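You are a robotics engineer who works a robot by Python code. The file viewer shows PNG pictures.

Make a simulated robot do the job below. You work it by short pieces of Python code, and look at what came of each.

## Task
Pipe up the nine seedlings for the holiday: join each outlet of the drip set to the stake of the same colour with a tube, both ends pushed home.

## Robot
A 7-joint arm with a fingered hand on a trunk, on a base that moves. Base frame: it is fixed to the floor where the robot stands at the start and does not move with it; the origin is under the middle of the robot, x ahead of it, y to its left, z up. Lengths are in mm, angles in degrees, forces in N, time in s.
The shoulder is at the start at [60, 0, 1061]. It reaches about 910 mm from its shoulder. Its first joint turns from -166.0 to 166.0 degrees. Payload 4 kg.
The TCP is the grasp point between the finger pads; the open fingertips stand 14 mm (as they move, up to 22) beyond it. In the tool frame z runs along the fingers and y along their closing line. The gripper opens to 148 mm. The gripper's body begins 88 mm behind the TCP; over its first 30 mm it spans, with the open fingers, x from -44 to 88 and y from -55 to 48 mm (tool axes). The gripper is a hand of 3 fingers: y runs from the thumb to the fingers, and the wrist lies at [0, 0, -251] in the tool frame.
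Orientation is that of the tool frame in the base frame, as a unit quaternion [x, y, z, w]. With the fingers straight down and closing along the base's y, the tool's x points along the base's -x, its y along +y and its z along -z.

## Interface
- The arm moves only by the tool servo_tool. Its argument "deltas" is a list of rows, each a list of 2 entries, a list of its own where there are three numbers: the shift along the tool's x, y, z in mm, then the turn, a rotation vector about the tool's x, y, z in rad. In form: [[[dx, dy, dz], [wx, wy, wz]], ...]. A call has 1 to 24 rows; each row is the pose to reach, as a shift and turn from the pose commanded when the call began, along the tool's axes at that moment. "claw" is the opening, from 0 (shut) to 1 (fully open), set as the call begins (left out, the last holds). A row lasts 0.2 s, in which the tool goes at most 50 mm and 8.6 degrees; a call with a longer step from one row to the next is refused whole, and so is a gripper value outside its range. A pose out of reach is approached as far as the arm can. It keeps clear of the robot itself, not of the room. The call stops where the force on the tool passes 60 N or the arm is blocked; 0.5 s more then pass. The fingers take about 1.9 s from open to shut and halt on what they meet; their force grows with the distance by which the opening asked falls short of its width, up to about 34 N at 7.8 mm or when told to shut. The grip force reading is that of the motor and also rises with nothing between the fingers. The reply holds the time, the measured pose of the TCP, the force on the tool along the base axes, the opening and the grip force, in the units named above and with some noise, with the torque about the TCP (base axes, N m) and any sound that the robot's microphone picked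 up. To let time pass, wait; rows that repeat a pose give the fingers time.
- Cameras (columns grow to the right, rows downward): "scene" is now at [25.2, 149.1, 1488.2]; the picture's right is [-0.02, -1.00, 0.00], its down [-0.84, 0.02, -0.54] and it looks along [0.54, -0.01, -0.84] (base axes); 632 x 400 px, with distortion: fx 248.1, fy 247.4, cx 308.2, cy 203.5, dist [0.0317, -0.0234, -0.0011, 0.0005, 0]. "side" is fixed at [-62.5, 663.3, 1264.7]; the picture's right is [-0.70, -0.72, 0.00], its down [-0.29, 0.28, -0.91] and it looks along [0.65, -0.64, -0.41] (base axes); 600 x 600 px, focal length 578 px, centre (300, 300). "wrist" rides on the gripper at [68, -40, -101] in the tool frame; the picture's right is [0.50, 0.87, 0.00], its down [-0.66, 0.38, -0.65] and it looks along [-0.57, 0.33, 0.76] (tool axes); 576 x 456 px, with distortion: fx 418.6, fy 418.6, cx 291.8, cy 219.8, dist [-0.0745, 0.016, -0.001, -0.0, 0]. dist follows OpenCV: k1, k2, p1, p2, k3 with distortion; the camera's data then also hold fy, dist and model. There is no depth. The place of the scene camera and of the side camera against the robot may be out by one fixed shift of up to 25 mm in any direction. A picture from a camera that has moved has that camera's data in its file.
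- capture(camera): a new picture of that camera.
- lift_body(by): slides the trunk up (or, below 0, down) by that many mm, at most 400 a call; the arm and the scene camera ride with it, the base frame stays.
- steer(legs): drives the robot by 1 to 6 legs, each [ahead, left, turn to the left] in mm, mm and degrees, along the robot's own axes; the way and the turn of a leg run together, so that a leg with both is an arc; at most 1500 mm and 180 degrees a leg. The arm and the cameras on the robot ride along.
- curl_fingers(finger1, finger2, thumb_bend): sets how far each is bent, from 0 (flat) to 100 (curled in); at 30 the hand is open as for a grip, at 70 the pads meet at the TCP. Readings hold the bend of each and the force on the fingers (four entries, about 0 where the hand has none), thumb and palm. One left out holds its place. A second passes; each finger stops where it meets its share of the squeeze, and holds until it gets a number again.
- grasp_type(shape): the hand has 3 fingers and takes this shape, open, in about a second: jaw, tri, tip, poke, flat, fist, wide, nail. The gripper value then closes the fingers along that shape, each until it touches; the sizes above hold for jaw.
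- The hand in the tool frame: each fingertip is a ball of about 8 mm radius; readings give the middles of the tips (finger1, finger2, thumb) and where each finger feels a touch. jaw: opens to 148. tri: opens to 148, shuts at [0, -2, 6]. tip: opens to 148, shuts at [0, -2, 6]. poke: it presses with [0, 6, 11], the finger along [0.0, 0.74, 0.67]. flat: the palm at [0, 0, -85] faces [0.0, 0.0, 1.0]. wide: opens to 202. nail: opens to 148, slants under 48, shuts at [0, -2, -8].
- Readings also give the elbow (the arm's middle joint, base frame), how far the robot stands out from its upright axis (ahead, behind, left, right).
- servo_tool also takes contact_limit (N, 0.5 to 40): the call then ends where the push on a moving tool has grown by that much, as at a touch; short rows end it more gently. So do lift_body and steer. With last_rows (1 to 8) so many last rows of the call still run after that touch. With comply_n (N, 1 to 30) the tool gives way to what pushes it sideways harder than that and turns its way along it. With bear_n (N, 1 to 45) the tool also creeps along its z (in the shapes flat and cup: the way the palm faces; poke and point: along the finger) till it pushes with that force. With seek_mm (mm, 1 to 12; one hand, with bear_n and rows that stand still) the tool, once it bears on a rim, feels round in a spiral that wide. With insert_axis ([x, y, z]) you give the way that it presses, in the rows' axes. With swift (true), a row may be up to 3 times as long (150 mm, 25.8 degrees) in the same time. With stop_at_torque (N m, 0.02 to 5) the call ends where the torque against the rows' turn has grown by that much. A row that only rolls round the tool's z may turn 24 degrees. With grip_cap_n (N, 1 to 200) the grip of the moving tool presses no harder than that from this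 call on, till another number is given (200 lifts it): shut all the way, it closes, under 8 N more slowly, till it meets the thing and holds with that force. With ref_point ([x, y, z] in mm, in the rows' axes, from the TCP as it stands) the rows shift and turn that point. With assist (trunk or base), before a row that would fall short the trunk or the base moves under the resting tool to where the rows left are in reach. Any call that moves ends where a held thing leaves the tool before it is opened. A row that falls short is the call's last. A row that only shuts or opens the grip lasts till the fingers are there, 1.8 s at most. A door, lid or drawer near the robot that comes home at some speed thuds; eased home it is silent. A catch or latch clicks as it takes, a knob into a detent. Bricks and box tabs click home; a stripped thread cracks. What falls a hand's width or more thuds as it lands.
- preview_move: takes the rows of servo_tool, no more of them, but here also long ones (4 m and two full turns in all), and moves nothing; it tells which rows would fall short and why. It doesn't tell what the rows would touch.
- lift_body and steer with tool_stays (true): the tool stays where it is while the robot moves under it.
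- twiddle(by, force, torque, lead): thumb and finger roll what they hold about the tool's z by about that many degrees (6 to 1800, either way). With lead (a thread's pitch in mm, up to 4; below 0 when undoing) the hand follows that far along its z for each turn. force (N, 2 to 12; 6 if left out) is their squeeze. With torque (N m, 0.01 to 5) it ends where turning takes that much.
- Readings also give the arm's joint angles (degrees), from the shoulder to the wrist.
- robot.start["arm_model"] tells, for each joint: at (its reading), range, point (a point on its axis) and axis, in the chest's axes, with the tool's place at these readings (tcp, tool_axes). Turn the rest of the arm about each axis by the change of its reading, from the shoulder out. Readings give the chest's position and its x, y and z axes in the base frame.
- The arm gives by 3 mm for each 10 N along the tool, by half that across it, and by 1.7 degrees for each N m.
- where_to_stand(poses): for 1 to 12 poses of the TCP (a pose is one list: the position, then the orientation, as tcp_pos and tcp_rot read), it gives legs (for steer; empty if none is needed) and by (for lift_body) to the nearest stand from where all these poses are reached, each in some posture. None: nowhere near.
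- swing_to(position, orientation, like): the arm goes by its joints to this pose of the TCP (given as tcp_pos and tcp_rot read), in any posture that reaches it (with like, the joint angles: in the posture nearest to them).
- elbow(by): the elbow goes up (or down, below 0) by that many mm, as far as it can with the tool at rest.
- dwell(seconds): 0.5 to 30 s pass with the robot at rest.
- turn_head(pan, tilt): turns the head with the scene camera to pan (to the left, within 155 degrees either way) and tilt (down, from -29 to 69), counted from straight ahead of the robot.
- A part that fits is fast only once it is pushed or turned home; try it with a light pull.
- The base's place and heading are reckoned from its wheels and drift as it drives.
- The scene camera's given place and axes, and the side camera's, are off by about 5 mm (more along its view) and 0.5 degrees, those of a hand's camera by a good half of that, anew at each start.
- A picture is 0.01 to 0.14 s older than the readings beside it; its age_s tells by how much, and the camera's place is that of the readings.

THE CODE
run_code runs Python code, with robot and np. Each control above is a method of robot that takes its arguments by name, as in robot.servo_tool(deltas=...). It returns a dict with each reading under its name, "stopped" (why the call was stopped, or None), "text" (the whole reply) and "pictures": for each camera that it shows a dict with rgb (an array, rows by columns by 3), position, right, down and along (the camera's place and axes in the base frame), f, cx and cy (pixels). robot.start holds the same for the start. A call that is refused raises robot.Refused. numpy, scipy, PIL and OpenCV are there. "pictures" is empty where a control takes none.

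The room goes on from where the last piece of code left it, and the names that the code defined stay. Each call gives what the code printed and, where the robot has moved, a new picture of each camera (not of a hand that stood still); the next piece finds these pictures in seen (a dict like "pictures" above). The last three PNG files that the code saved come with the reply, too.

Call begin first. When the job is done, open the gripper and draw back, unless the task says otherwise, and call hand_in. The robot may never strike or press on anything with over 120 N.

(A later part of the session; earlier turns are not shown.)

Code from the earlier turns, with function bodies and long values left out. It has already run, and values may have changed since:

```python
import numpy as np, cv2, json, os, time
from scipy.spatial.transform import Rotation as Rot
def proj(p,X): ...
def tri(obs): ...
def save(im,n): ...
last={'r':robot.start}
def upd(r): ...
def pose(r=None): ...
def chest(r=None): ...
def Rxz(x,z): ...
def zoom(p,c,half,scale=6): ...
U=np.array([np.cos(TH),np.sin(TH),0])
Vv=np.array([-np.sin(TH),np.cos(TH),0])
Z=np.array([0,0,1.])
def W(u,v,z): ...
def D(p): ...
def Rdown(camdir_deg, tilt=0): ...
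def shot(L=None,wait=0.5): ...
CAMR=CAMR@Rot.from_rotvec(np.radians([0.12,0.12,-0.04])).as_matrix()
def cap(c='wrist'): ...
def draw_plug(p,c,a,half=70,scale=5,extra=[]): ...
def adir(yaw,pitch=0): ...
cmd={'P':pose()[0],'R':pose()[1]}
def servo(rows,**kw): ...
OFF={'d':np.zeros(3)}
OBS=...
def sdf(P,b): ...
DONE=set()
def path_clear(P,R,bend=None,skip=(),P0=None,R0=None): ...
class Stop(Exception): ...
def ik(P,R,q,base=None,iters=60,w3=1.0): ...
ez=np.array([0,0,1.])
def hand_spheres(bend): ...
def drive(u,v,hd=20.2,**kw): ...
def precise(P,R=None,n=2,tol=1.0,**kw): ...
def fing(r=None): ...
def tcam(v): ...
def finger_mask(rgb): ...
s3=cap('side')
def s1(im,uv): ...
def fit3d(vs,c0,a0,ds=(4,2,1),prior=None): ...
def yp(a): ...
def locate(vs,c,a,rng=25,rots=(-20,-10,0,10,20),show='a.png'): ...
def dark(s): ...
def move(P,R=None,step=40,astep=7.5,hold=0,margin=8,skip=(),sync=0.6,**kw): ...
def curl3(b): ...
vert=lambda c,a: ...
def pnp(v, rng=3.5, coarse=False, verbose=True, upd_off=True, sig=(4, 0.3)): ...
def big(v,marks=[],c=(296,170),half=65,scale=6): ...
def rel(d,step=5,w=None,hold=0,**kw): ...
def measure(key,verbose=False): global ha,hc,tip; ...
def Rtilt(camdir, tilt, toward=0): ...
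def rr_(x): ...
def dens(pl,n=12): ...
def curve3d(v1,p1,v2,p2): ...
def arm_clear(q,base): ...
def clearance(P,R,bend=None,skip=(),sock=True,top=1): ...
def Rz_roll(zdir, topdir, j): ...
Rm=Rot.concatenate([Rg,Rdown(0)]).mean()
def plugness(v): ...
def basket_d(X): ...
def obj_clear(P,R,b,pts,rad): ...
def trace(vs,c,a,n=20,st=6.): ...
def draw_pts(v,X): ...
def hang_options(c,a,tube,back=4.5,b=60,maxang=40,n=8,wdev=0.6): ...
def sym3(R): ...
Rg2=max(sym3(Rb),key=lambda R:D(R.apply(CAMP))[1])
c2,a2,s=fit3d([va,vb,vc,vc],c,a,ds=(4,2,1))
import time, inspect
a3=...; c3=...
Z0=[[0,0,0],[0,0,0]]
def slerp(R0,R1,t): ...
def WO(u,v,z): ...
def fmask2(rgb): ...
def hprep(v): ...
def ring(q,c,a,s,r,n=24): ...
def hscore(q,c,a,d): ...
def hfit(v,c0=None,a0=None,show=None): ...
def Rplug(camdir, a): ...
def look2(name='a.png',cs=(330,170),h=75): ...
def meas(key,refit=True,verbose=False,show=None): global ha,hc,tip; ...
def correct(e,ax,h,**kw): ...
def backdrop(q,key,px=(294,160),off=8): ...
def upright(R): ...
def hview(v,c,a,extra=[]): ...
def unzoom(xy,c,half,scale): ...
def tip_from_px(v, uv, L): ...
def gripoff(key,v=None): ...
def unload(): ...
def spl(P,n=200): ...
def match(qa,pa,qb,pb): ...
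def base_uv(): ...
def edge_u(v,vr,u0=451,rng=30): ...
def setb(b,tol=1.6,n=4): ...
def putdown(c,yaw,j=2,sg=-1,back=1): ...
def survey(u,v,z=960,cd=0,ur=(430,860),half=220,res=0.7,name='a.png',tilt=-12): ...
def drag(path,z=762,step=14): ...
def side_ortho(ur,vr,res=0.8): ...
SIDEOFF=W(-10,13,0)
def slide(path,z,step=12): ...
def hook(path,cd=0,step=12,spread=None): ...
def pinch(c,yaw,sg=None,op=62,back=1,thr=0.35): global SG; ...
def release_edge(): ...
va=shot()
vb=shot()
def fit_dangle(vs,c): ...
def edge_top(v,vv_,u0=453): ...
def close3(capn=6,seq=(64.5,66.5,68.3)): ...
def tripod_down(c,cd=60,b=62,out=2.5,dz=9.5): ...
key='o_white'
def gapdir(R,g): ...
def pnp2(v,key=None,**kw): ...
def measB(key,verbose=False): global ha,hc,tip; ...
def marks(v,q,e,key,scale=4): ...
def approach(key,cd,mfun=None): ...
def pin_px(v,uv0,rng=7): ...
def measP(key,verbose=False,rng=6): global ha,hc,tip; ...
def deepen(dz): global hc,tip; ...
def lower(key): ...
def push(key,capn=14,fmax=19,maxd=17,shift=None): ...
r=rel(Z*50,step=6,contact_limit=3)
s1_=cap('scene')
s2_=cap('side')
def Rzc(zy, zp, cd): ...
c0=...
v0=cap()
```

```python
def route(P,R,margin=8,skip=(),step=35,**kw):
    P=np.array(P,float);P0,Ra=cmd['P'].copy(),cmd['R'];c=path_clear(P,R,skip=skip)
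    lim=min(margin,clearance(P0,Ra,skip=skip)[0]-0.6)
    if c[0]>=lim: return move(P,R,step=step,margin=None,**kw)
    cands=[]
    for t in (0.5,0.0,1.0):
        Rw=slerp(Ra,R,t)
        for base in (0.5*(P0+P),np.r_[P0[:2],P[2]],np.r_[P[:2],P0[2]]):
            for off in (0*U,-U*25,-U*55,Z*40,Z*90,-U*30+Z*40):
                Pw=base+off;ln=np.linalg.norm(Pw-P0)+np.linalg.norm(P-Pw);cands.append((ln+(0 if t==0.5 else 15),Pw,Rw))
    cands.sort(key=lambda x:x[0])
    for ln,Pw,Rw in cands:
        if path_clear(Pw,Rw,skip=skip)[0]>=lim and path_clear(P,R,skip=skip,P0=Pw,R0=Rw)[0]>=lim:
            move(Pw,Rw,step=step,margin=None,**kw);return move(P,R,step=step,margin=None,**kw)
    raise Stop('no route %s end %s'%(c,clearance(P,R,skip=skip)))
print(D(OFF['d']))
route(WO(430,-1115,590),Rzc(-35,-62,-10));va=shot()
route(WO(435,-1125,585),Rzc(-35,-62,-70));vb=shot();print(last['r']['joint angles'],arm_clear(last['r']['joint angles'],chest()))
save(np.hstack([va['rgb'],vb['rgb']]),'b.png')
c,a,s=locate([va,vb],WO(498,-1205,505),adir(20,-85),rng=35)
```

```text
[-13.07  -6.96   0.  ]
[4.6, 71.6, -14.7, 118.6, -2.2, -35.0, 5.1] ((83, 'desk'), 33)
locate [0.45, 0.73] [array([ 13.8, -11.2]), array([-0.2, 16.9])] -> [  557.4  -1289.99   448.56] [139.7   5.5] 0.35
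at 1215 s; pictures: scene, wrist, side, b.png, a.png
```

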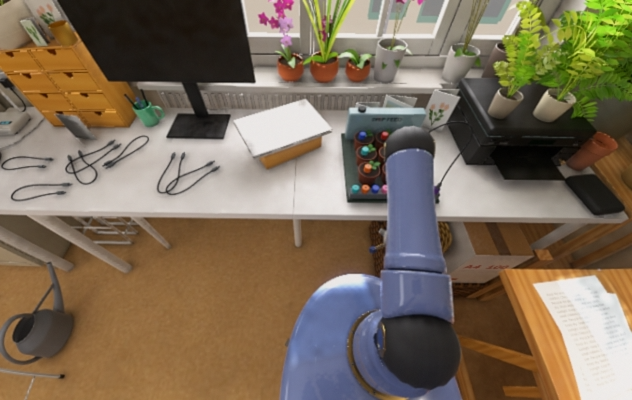

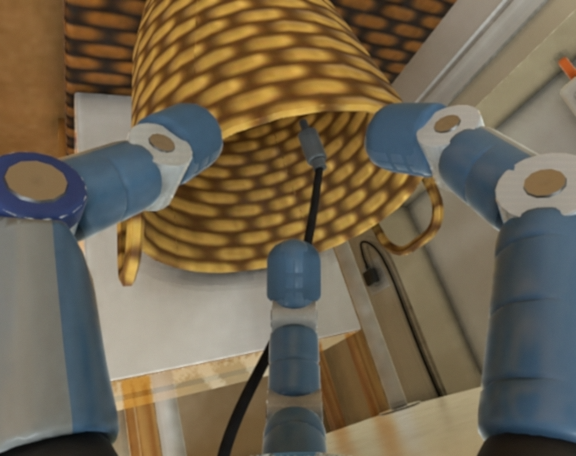

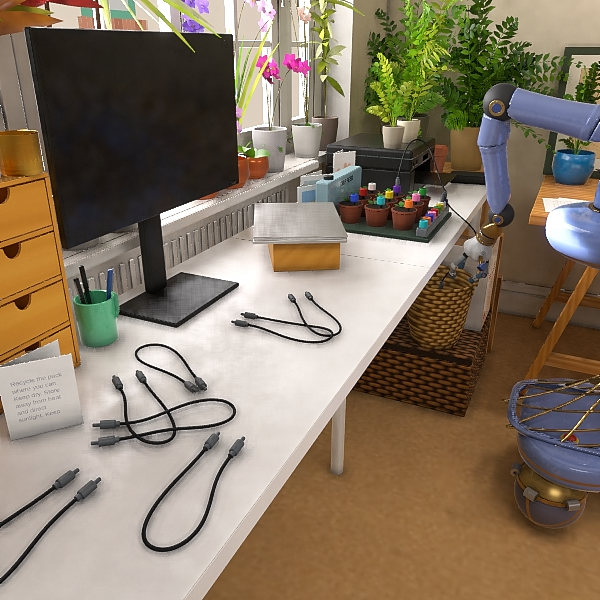

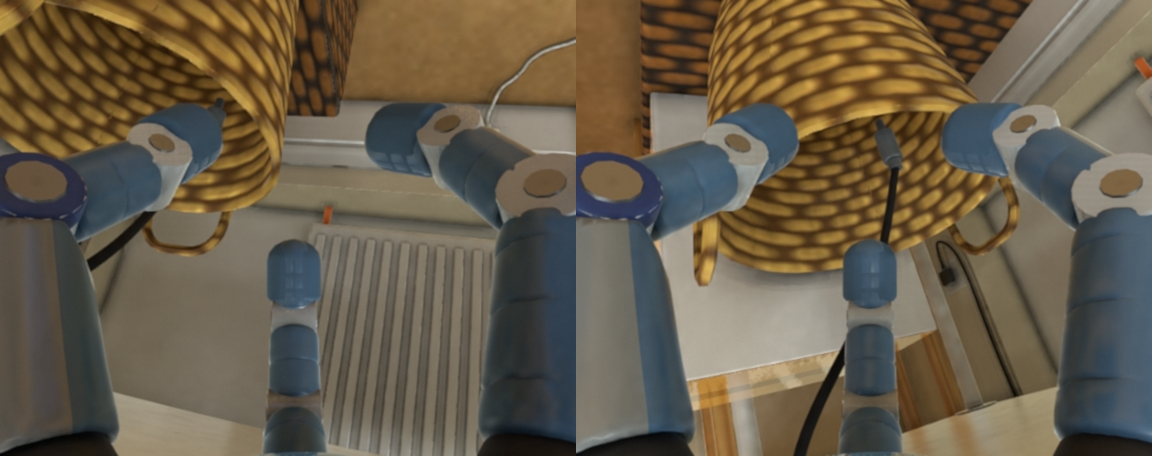

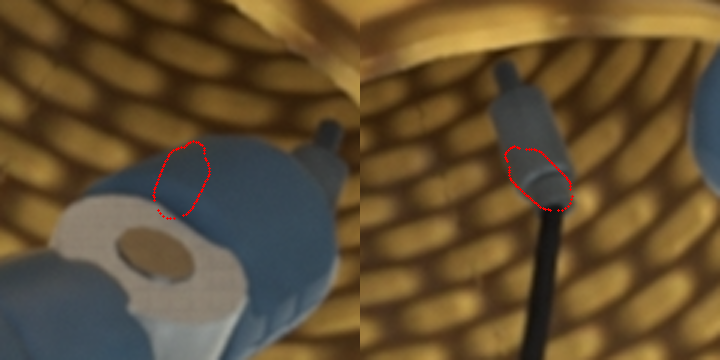

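```python
X,e=tri([(va,np.array([220,102.])),(vb,np.array([303,122.]))]);print(D(X-OFF['d']),e)
route(WO(440,-1160,590),Rzc(-30,-62,-15));vc=shot()
c,a,s=fit3d([vb,vc],X+Z*21,-Z,prior=vert);print(D(c-OFF['d']),yp(a),s)
save(np.hstack([draw_plug(v,c,a,60,3) for v in (vb,vc)]),'a.png')
print(basket_d(D(c-OFF['d'])[None]))
```

```text
[  509.86 -1201.82   482.25] [array([ 0.2, -0.5]), array([0.2, 0.5])]
[  510.03 -1202.27   502.38] [-38.6 -88.5] 0.5546426463812517
[17.45]
at 1217 s; pictures: scene, wrist, side, a.png
```

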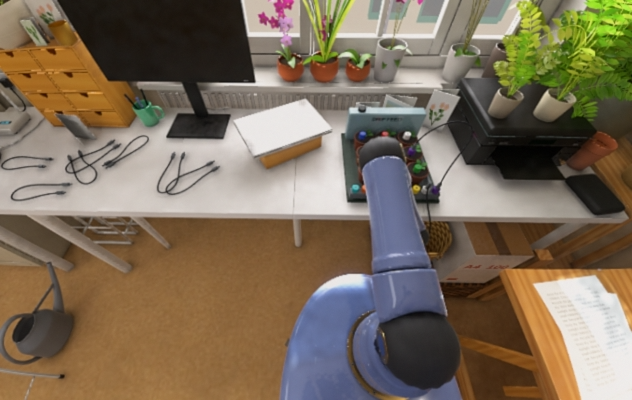

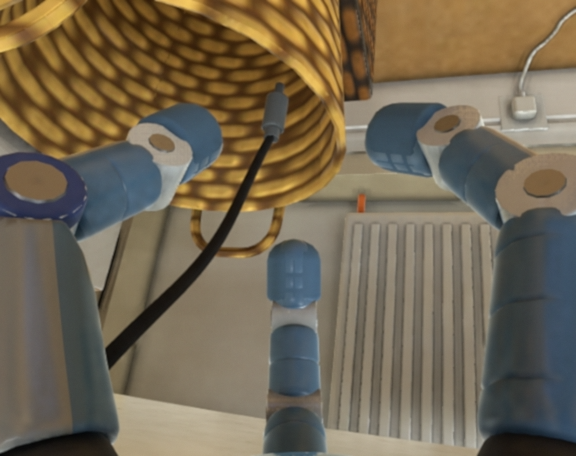

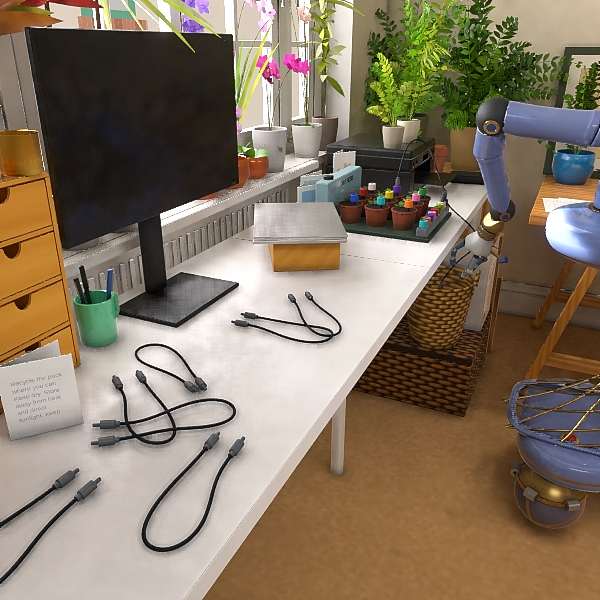

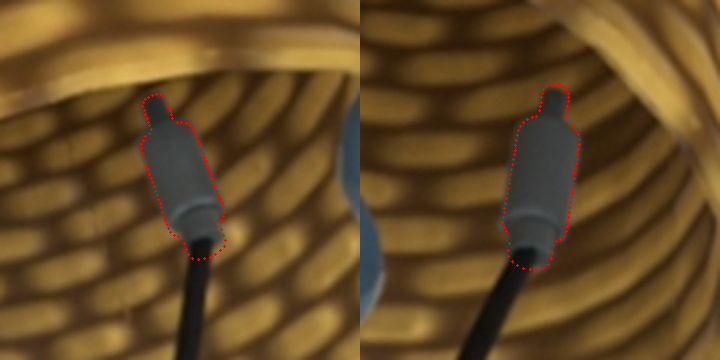

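```python
def trace2(vs,c,a,n=34,st=6.):
    for v in vs:
        if 'dk' not in v:
            f=cv2.GaussianBlur(v['rgb'].astype('f4'),(0,0),2.0);v['dk']=(1/(1+np.exp((f.max(2)-42)/6))).astype('f4')
            v['fmx']=cv2.dilate(finger_mask(v['rgb']),np.ones((5,5),'u1')).astype('f4')
    t0=c-a*17.5;e1=np.cross(a,Vv+0.1*U);e1/=np.linalg.norm(e1);e2=np.cross(a,e1);beams=[]
    for x in np.arange(-1,1.01,0.1):
        for y in np.arange(-1,1.01,0.1):
            d=-a+x*e1+y*e2;d/=np.linalg.norm(d);X=t0+d*np.linspace(4,30,8)[:,None]
            beams.append((sum(s1(v['dk'],proj(v,X)).mean() for v in vs)*3,[t0],d,np.zeros(3)))
    beams.sort(key=lambda t:-t[0]);beams=beams[:12]
    g=np.radians(np.arange(-9,9.1,3));A,B=[x.ravel() for x in np.meshgrid(g,g)]
    for i in range(n):
        new=[]
        for s,pts,d,k in beams:
            e1=np.cross(d,Vv+0.1*U);e1/=np.linalg.norm(e1);e2=np.cross(d,e1);K=A[:,None]*e1+B[:,None]*e2;dn=d+K;dn/=np.linalg.norm(dn,axis=1,keepdims=True);X=pts[-1]+dn*st;sc=0
            for v in vs:
                uv=proj(v,X);m=np.maximum(s1(v['fmx'],uv),(uv[:,0]<0)|(uv[:,0]>575)|(uv[:,1]<0)|(uv[:,1]>455));sc=sc+(1-m)*s1(v['dk'],uv)+m*0.4
            sc=sc-6*(K**2).sum(1)-15*((K-k)**2).sum(1)
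            for j in np.argsort(-sc)[:6]: new.append((s+sc[j],pts+[X[j]],dn[j],K[j]))
        new.sort(key=lambda t:-t[0]);beams=new[:25]
    return np.array(beams[0][1])
TB=trace2([va,vb,vc],c,a,n=30);print(D(TB[::4]-OFF['d']).round())
save(np.hstack([draw_pts(v,TB) for v in (va,vb,vc)]),'a.png')
def hang_opts(c,a,tube,back=3,b=60,maxang=44,n=8,wdev=0.6):
    out=[];S,N=hand_spheres([b]*3);S=np.vstack([S,[[0,0,-225,50]]]);X=c-a*back
    keep=[i for i,nm in enumerate(N+['w']) if nm!='cam'];S=S[keep]
    e1=np.cross(a,U);e1/=np.linalg.norm(e1);e2=np.cross(a,e1)
    for dev in np.arange(0,maxang+0.1,3):
        for az in np.radians(np.arange(0,360,10 if dev>0 else 360)):
            z=a*np.cos(np.radians(dev))+np.sin(np.radians(dev))*(e1*np.cos(az)+e2*np.sin(az))
            if z@U<0.1: continue
            Rb=Rxz(e1,z)
            for ro in range(0,120,10):
                R=Rb*Rot.from_euler('z',ro,degrees=True);P=X-R.apply(6*ez)
                Xs=P+R.apply(S[:,:3]);Xd=D(Xs-OFF['d'])
                cl=(sdf(Xd,OBS['desk'])-S[:,3]).min();cb=(basket_d(Xd)-S[:,3]).min()
                ct=(np.linalg.norm(Xs[:,None]-tube[None],axis=2)-S[:,3:4]).min()-2
                out.append((min(cl,13)*2+min(cb,8)*2+min(ct,5)-wdev*dev,round(float(cl),1),round(float(cb),1),round(float(ct),1),float(dev),yp(z),P,R))
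    out.sort(key=lambda t:-t[0]);return out[:n]
O=hang_opts(c,a,TB,b=61)
for o in O: print(np.round(o[0],1),o[1:6])
```

```text
[[  510. -1202.   520.]
 [  498. -1203.   541.]
 [  487. -1200.   562.]
 [  473. -1197.   581.]
 [  458. -1194.   600.]
 [  443. -1191.   618.]
 [  428. -1194.   637.]
 [  414. -1196.   656.]]
12.5 (21.3, 5.8, 0.0, 42.0, array([ 38.4, -47.7]))
12.3 (21.3, 3.3, 6.9, 42.0, array([ 38.4, -47.7]))
9.7 (35.5, 2.3, 4.2, 42.0, array([ 28.5, -47.5]))
9.6 (25.3, 3.5, -0.0, 39.0, array([ 28.4, -50.5]))
8.7 (11.6, 3.2, 2.5, 39.0, array([ 38.3, -50.7]))
7.7 (11.6, 5.6, -3.3, 39.0, array([ 38.3, -50.7]))
7.2 (15.1, 3.3, -3.8, 36.0, array([ 28.2, -53.4]))
7.0 (35.5, 1.0, 4.2, 42.0, array([ 28.5, -47.5]))
at 1217 s; pictures: a.png
```

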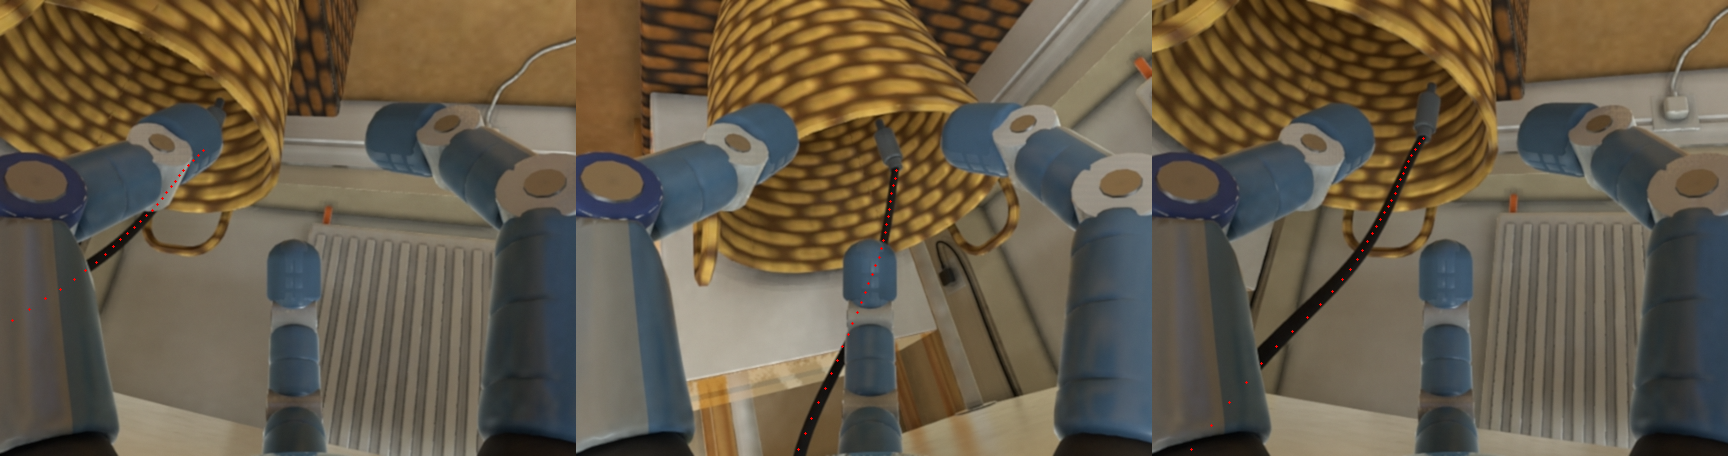

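```python
def nudge(v0,v1):
    route(WO(385,v0+np.sign(v0-v1)*25,800),Rdown(0));setb([62,42,62])
    route(WO(408,v0,790),Rdown(0));move(WO(408,v0,755),step=10,skip=['desk'],contact_limit=2)
    move(WO(408,v1,755),step=10,skip=['desk']);im=cap()['rgb'];upd(robot.dwell(seconds=1))
    move(WO(408,v1+np.sign(v0-v1)*25,757),step=8,skip=['desk']);move(WO(395,v1+np.sign(v0-v1)*60,810),step=20,skip=['desk']);setb([56,56,56]);return im
route(WO(385,-1100,700),Rzc(-30,-69,-10))
im=nudge(-1165,-1262)
route(WO(385,-1120,720),Rzc(-30,-69,-10))
route(WO(440,-1170,590),Rzc(-30,-62,-15));va=shot()
route(WO(440,-1165,585),Rzc(-35,-62,-75));vb=shot()
save(np.hstack([im,va['rgb'],vb['rgb']]),'b.png')
c,a,s=locate([va,vb],WO(500,-1235,505),-Z,rng=35)
```

```text
locate [0.84, 0.9] [array([ 0.3, -1. ]), array([0.5, 0.9])] -> [  495.06 -1232.55   509.35] [-43.5 -85.4] 0.64
at 1240 s; pictures: scene, wrist, side, b.png, a.png
```

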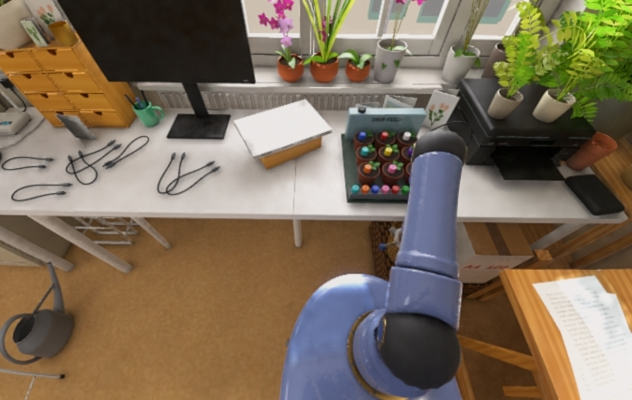

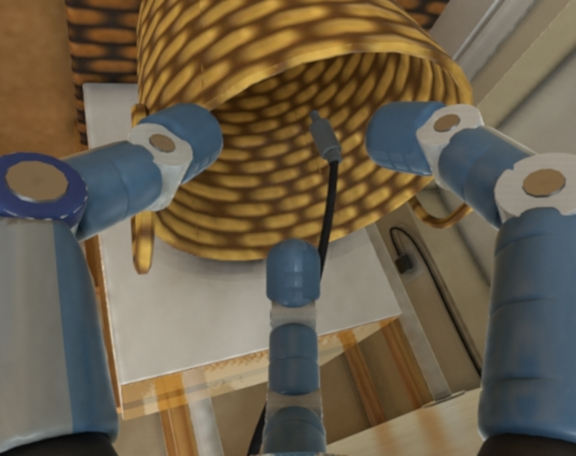

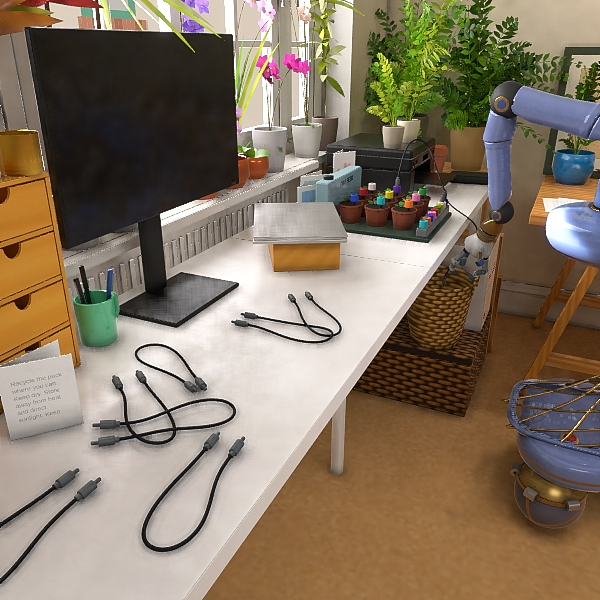

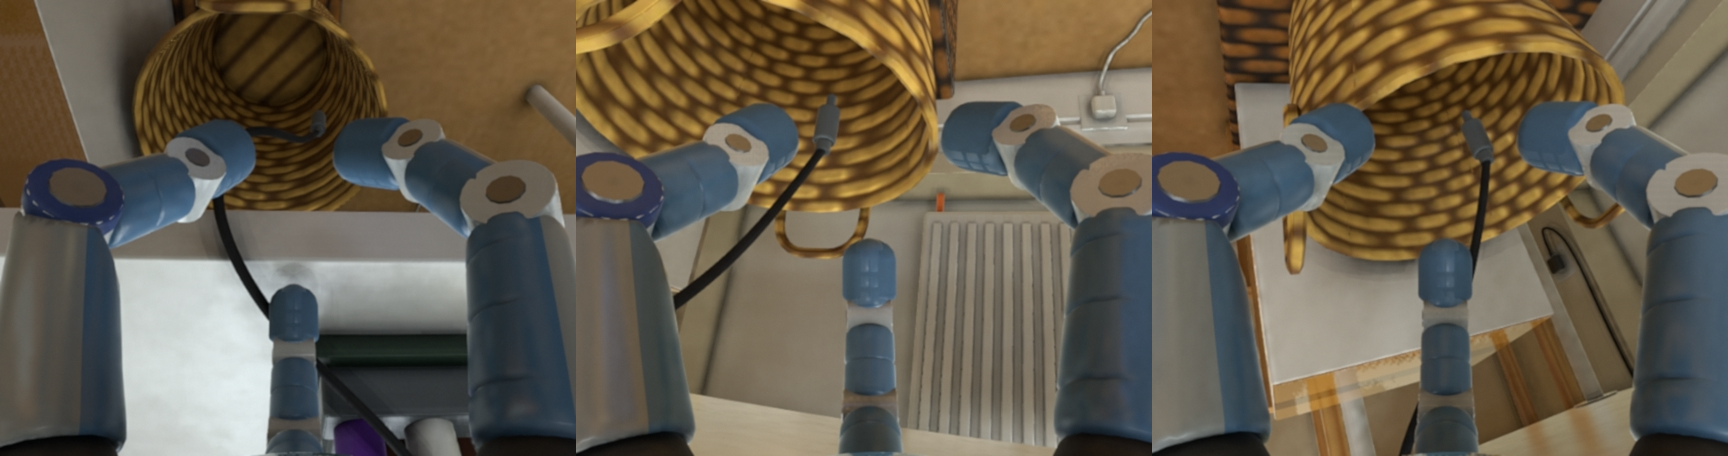

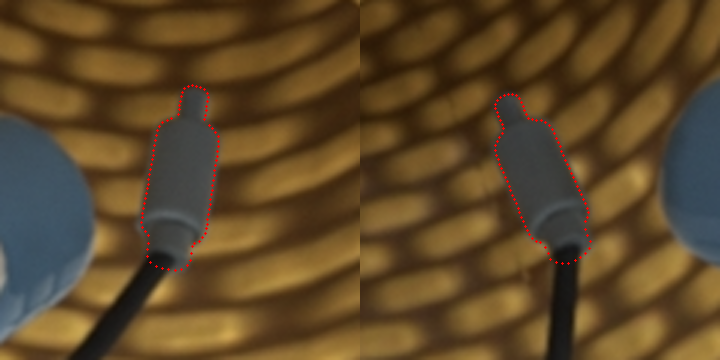

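```python
c,a,s=fit3d([va,vb],c,-Z,prior=vert);print(D(c-OFF['d']),yp(a),s)
TB=trace2([va,vb],c,a,n=30);print(D(TB[::4]-OFF['d']).round())
save(np.hstack([draw_pts(v,TB) for v in (va,vb)]),'a.png')
O=hang_opts(c,a,TB,b=60)
for o in O: print(np.round(o[0],1),o[1:6])
```

```text
[  508.27 -1225.7    509.37] [-47.8 -87.2] 0.6084968358228504
[[  508. -1225.   527.]
 [  498. -1230.   548.]
 [  487. -1233.   569.]
 [  476. -1236.   590.]
 [  462. -1240.   610.]
 [  446. -1242.   628.]
 [  431. -1245.   646.]
 [  417. -1248.   665.]]
23.7 (18.7, 7.1, 8.1, 36.0, array([-31.1, -51.3]))
23.6 (15.2, 8.4, 6.4, 39.0, array([-40.4, -48.2]))
23.0 (18.7, 10.5, 2.6, 36.0, array([-31.1, -51.3]))
21.2 (24.9, 8.0, 4.4, 42.0, array([-40.4, -45.2]))
21.1 (28.7, 6.7, 7.4, 39.0, array([-31. , -48.3]))
19.2 (28.7, 10.2, 0.6, 39.0, array([-31. , -48.3]))
18.6 (15.2, 8.0, 0.1, 39.0, array([-40.4, -48.2]))
18.6 (38.8, 6.4, 5.4, 42.0, array([-30.9, -45.3]))
at 1240 s; pictures: a.png
```

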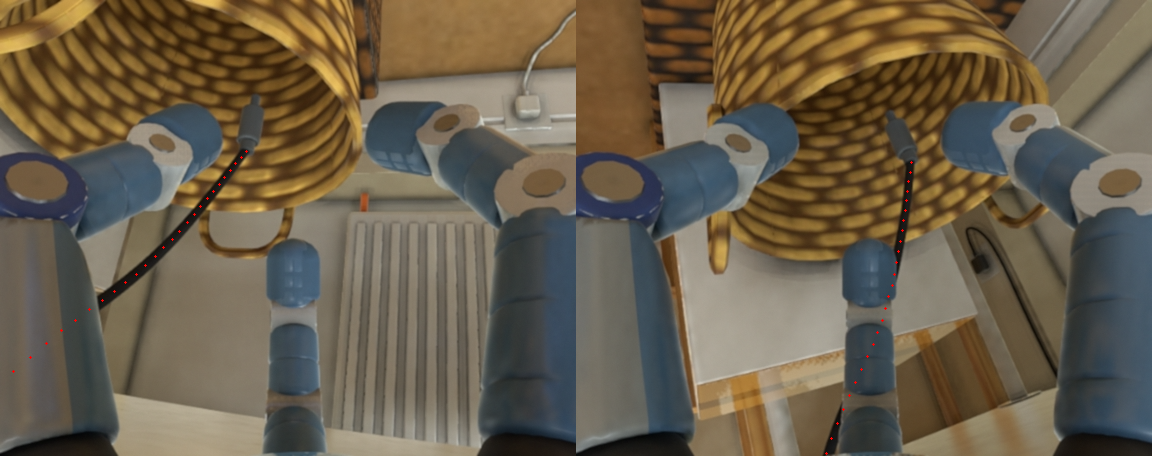

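```python
O=hang_opts(c,a,TB,b=60,back=1.5,wdev=1.6,n=6)
for o in O: print(np.round(o[0],1),o[1:6])
def gap_of(R,P,TB):
    t=R.inv().apply(TB[10]-P);az=np.degrees(np.arctan2(t[1],t[0]))%360;return round(az)
def choose_roll(o,TB):
    out=[]
    for R in sym3(o[7]):
        q,e=ik(o[6],R,last['r']['joint angles'],iters=60)
        out.append((R,gap_of(R,o[6],TB),np.round(q),round(e,1),clearance(o[6],R,[60]*3),arm_clear(q,chest()),np.round(R.inv().apply(a),2)))
        print(out[-1][1:])
    return out
RS=choose_roll(O[0],TB)
```

```text
-13.6 (19.1, 9.3, 2.0, 36.0, array([-31.1, -51.3]))
-14.2 (9.2, 9.6, 4.2, 33.0, array([-31.2, -54.3]))
-14.7 (19.1, 6.0, 8.2, 36.0, array([-31.1, -51.3]))
-16.2 (17.8, 9.6, -5.4, 33.0, array([-21.8, -54.5]))
-17.0 (15.8, 7.2, 5.9, 39.0, array([-40.4, -48.2]))
-17.4 (9.2, 6.4, 4.2, 33.0, array([-31.2, -54.3]))
(293, array([   6.,   93.,  -27.,   91.,  -10.,  -39., -122.]), np.float64(0.0), (9.3, 'basket', 'f1_2'), ((28, 'desk'), 72), array([0.15, 0.57, 0.81]))
(173, array([ 27.,  87.,  -5.,  91.,  -2., -37., -39.]), np.float64(0.0), (9.3, 'basket', 'f0_2'), ((28, 'desk'), 79), array([ 0.42, -0.42,  0.81]))
(53, array([ 35.,  87.,   5.,  91.,   2., -37.,  66.]), np.float64(0.0), (9.3, 'basket', 'f2_2'), ((28, 'desk'), 78), array([-0.57, -0.15,  0.81]))
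at 1240 s; pictures: none, as the robot has not moved
```

```python
def pregrasp(o,Rg,c,a,TB,b=60):
    Pg=o[6];pts=np.vstack([TB,c+a*np.array([-10,0,10,20])[:,None]]);rad=np.r_[np.full(len(TB),2.),6,6,6,3]
    best=None
    for x in range(-20,21,5):
        for y in range(-20,21,5):
            d=Rg.apply([x,y,-42]);cl=min(obj_clear(Pg+d*t,Rg,b,pts,rad) for t in (0.25,0.5,0.75,1));ce=min(clearance(Pg+d*t,Rg,[b]*3)[0] for t in (0.5,1))
            sc=min(cl,6)+min(ce,9)-0.02*np.hypot(x,y)
            if best is None or sc>best[0]: best=(sc,d,cl,ce)
    print('pregrasp',np.round(Rg.inv().apply(best[1])),round(best[2],1),best[3]);return Pg+best[1]
o=O[0];Rg=RS[1][0];Pp=pregrasp(o,Rg,c,a,TB);setb([60,60,60])
route(Pp-Rg.apply(ez)*25+Vv*15,Rg);precise(Pp,Rg,step=10,margin=4);vc=shot(wait=1.5)
c2,a2,s=fit3d([va,vb,vc],c,a,ds=(2,1),prior=vert);c3,a3,s3=fit3d([vc],c2,a2,ds=(2,1),prior=lambda cc,aa:vert(cc,aa)+0.004*(np.linalg.norm(cc-c2)/2)**2)
print(D(c2-c),D(c3-c),yp(a3),s,s3);save(draw_plug(vc,c3,a3,90,3),'a.png')
```

```text
pregrasp [ -5.  10. -42.] 6.3 12.6
Traceback (most recent call last):
  File "code169", line 11, in <module>
    route(Pp-Rg.apply(ez)*25+Vv*15,Rg);precise(Pp,Rg,step=10,margin=4);vc=shot(wait=1.5)
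    ~~~~~^^^^^^^^^^^^^^^^^^^^^^^^^^^^^
  File "code163", line 16, in route
    raise Stop('no route %s end %s'%(c,clearance(P,R,skip=skip)))
Stop: no route (4.6, 'desk', 'palm') end (5.1, 'desk', 'palm')
at 1240 s; pictures: scene, wrist, side
```

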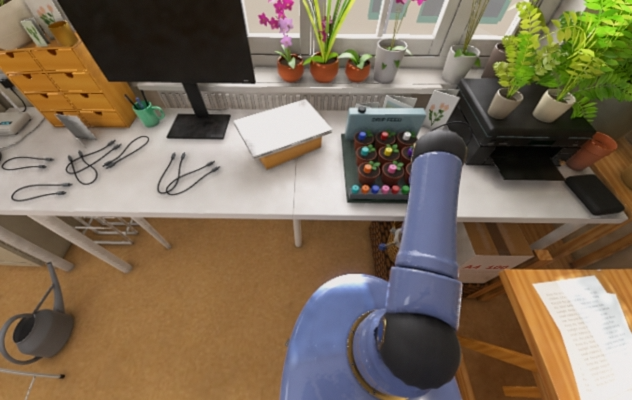

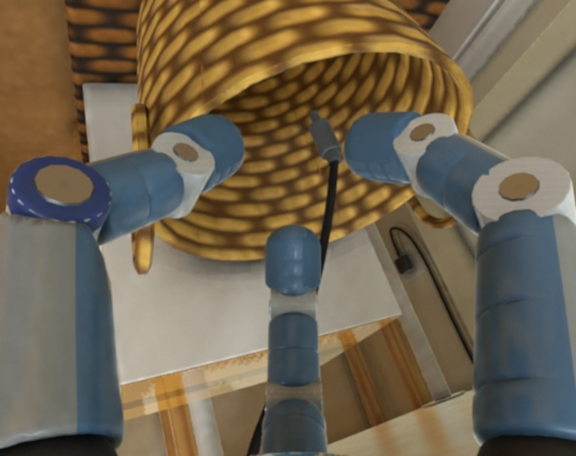

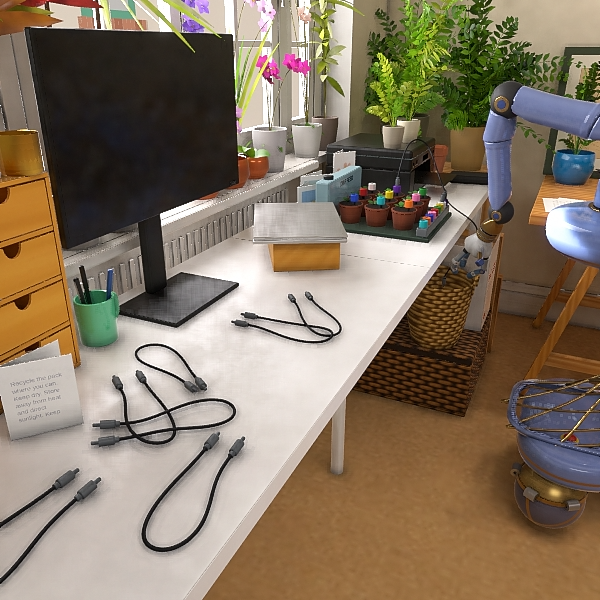

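```python
route(Pp-U*12+Vv*15,Rg);precise(Pp,Rg,step=10,margin=4);vc=shot(wait=1.5)
c2,a2,s=fit3d([va,vb,vc],c,a,ds=(2,1),prior=vert);c3,a3,s3=fit3d([vc],c2,a2,ds=(2,1),prior=lambda cc,aa:vert(cc,aa)+0.004*(np.linalg.norm(cc-c2)/2)**2)
print(D(c2-c),D(c3-c),yp(a3),s,s3);save(draw_plug(vc,c3,a3,90,3),'a.png')
```

```text
[ 0.07 -0.66  0.29] [ 1.77 -2.41 -0.58] [-45.1 -87.6] 0.5314856204580772 0.6487086057693787
at 1245 s; pictures: scene, wrist, side, a.png
```

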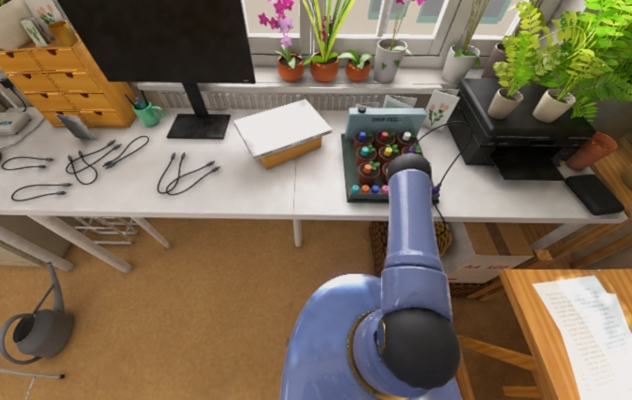

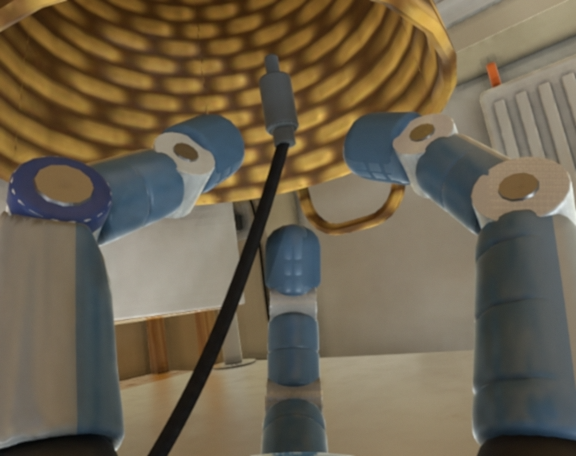

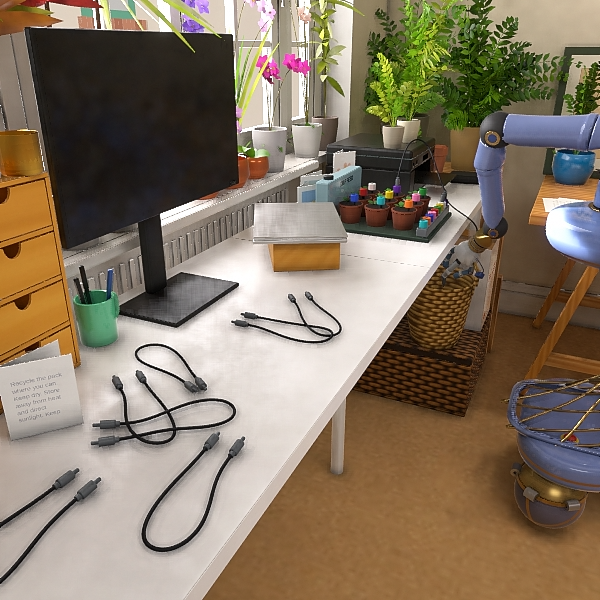

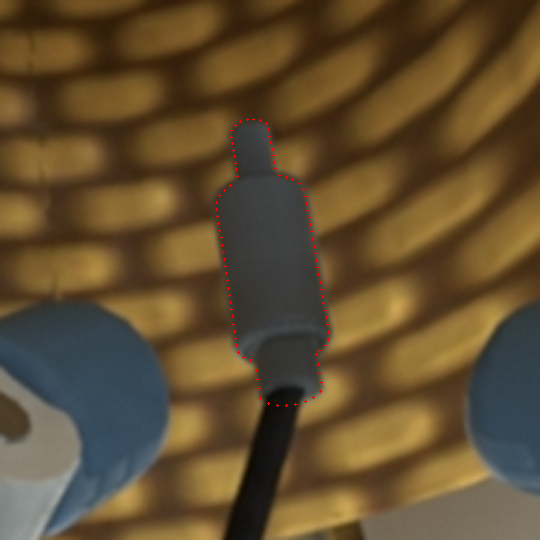

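```python
def move_in(c,a,Rg,back=0.5):
    Pg=c-a*back-Rg.apply(6*ez);r=move(Pg,Rg,step=3,margin=1,contact_limit=2)
    for it in range(2):
        v=shot(wait=1.0);P,R=pose()
        c3,a3,s=fit3d([v],c,a,ds=(2,1),prior=lambda cc,aa:0.004*(np.degrees(np.arccos(min(1,aa@a)))/3)**2+0.004*(np.linalg.norm(cc-c)/2.5)**2)
        e=c3-a3*back-(P+R.apply(6*ez));print('off',R.inv().apply(e),'axis',R.inv().apply(a3),round(s,2),r['stopped'])
        if np.linalg.norm(e)<1.5 or np.linalg.norm(e)>9: break
        r=rel(e,step=2,contact_limit=2);c=c3
    return v,c3,a3
v,c4,a4=move_in(c3,a3,Rg);ims=[draw_plug(v,c4,a4,60,4)]
for b in (64,66,67.5):
    curl3(b);fing()
ims.append(big(cap(),half=60,scale=4))
servo([Z0]*2,claw=0,grip_cap_n=4);fing();servo([Z0]*2,claw=0,grip_cap_n=6);fing();ims.append(big(cap(),half=60,scale=4))
save(np.hstack(ims),'a.png')
```

```text
off [-0.21  0.65 -2.25] axis [ 0.4  -0.4   0.83] 0.65 None
off [-0.56  0.18  1.06] axis [ 0.41 -0.41  0.82] 0.7 None
  bend [64.0, 64.0, 64.0] tips [[17.1, 10.2, 6.4], [-17.5, 9.4, 5.8], [0.1, -19.5, 6.2]] touch None ff [0.1, 0.1, 0.0, 0.0, 0.1, 0.0] F [-0.2, 0.9, -0.4] gf 0.0
  bend [66.0, 66.0, 66.0] tips [[13.1, 8.5, 5.0], [-13.5, 7.3, 5.7], [0.2, -14.8, 5.9]] touch None ff [0.3, 0.1, 0.0, 0.0, 0.1, 0.0] F [-0.3, 0.3, -0.6] gf 0.1
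  bend [67.0, 66.0, 67.0] tips [[11.2, 6.3, 6.2], [-13.4, 7.5, 7.3], [-0.1, -12.5, 5.8]] touch [[6.4, 3.4, 5.4], [-6.7, 4.8, 3.1], [1.1, -7.8, 7.6]] ff [3.1, 0.4, 0.0, 0.0, 2.8, 0.1] F [0.2, 0.2, 0.5] gf 3.7
  bend [67.0, 68.0, 67.0] tips [[12.0, 6.4, 5.6], [-11.3, 6.4, 5.6], [-0.1, -12.5, 5.8]] touch [[6.6, 3.5, 5.5], [-5.1, 4.1, 3.8], [0.9, -6.8, 6.9]] ff [3.6, 1.9, 0.0, 0.1, 3.1, 0.0] F [-0.4, -0.5, 0.0] gf 3.4
  bend [67.0, 68.0, 67.0] tips [[11.3, 7.2, 6.3], [-10.5, 6.1, 6.1], [-0.1, -12.5, 5.8]] touch [[7.4, 2.9, 5.6], [-4.8, 4.0, 3.2], [0.9, -7.0, 6.7]] ff [4.1, 2.4, 0.0, 0.0, 3.9, 0.0] F [0.2, -0.8, -0.4] gf 4.3
at 1255 s; pictures: scene, wrist, side, a.png
```

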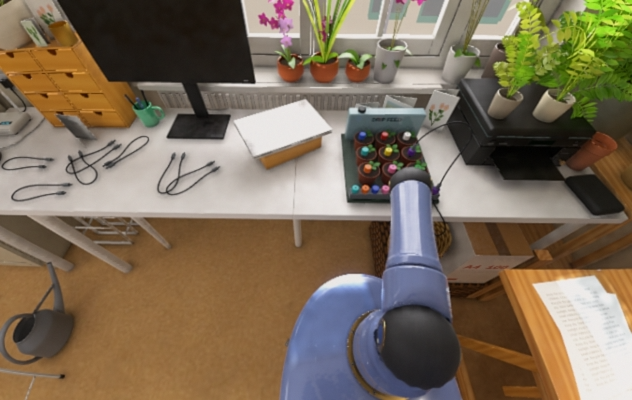

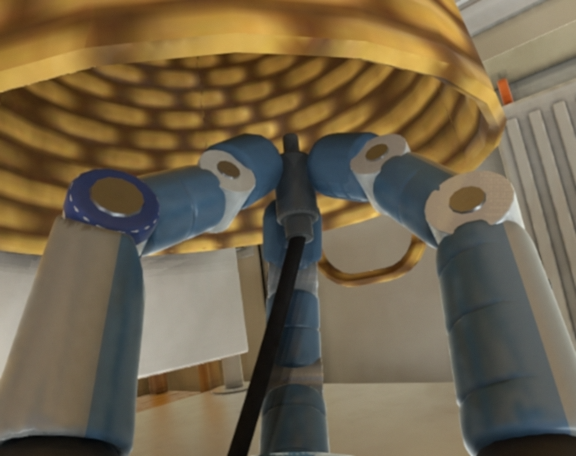

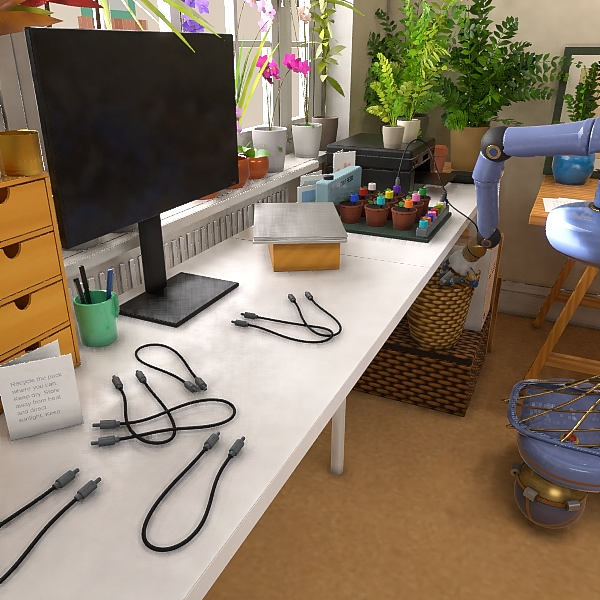

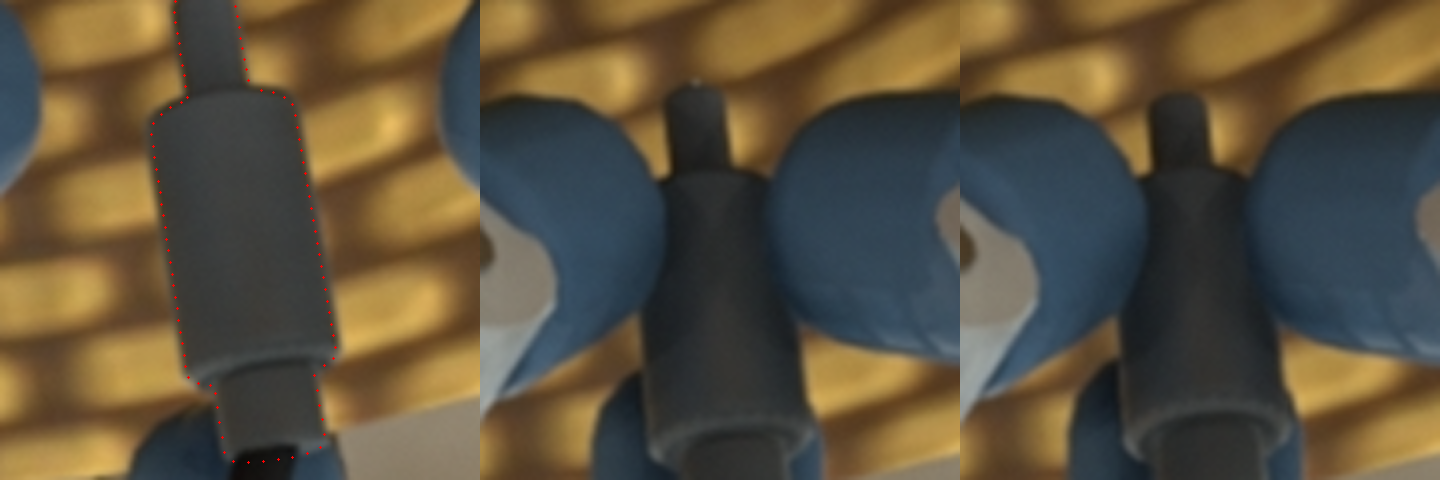

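```python
def gfit(v,starts=None):
    q=tcam(v);T=np.array(v['state']['fingertips']);best=None
    def prior(c,a):
        d=np.linalg.norm(np.cross(T-c,a),axis=1);return 0.004*(((d-d.mean())/0.8)**2).sum()
    for c0,a0 in starts or [(np.array([0,0,6+dz]),np.array(aa,float)) for dz in(-1,4) for aa in ((0,0,1),(0.3,-0.2,0.93))]:
        f=fit3d([q],c0,a0,ds=(3,1.5,1),prior=prior)
        if best is None or f[2]>best[2]: best=f
    c,a,s=best;print('hc',c,'ha',a,'tilt',round(np.degrees(np.arccos(a[2]))),'s',round(s,2),'stations',((T-c)@a).round(1),'d',np.linalg.norm(np.cross(T-c,a),axis=1).round(1))
    return best
v=shot();hc,ha,s=gfit(v);save(draw_plug(tcam(v),hc,ha,70,4),'a.png');fing()
```

```text
hc [ 0.64 -0.51  3.83] ha [ 0.24 -0.22  0.94] tilt 19 s 0.36 stations [ 3.2 -2.   4.4] d [13.  13.  11.4]
  bend [67.0, 68.0, 67.0] tips [[11.3, 7.2, 6.3], [-10.5, 6.1, 6.1], [-0.1, -12.5, 5.8]] touch [[6.4, 3.0, 6.3], [-5.0, 4.1, 3.0], [1.5, -6.5, 7.2]] ff [4.1, 2.2, 0.1, 0.0, 3.8, 0.1] F [0.2, -0.2, 0.1] gf 4.4
at 1256 s; pictures: scene, wrist, side, a.png
```

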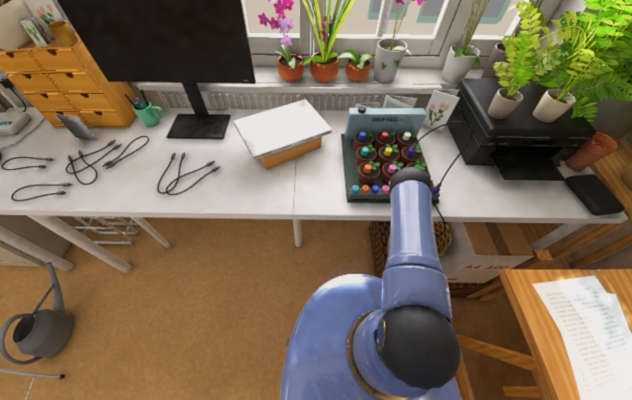

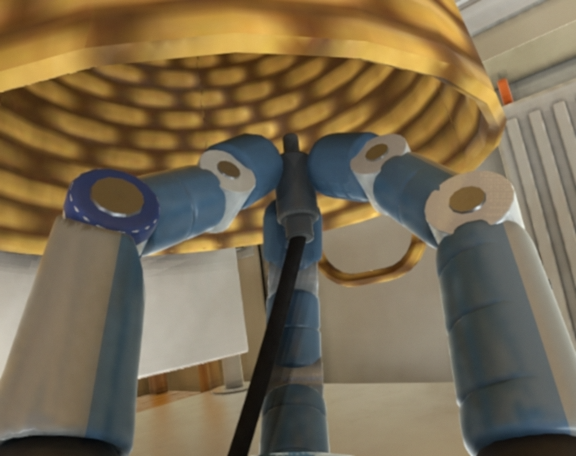

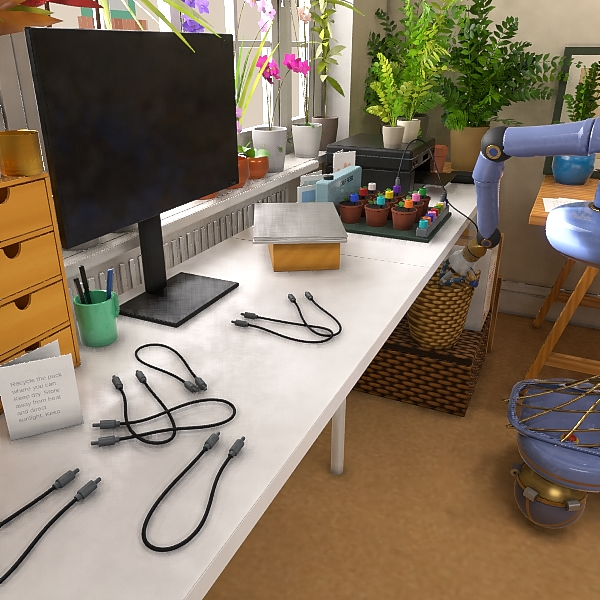

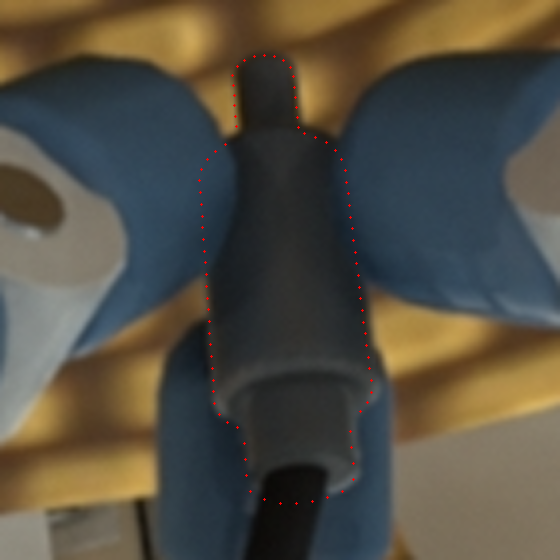

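```python
curl3(65);rel(-Rg.apply(ez)*4.5,step=2,hold=3)
for b in (66,67.5):
    curl3(b)
servo([Z0]*2,claw=0,grip_cap_n=4);servo([Z0]*2,claw=0,grip_cap_n=6);fing()
v=shot();hc,ha,s=gfit(v);save(draw_plug(tcam(v),hc,ha,70,4),'a.png')
```

```text
bend [68.0, 69.0, 68.0] tips [[10.0, 6.6, 7.0], [-9.6, 6.5, 4.8], [-0.3, -11.8, 5.9]] touch [[7.2, 4.2, 5.7], [-4.0, 3.1, 3.7], [1.0, -5.4, 6.0]] ff [3.2, 2.2, 0.0, 0.1, 3.9, 0.1] F [0.0, 1.0, -0.6] gf 4.2
hc [ 2.14 -0.13  8.37] ha [ 0.11 -0.08  0.99] tilt 8 s 0.33 stations [-1.1 -5.4 -1.5] d [10.4 11.4 12.4]
at 1262 s; pictures: scene, wrist, side, a.png
```

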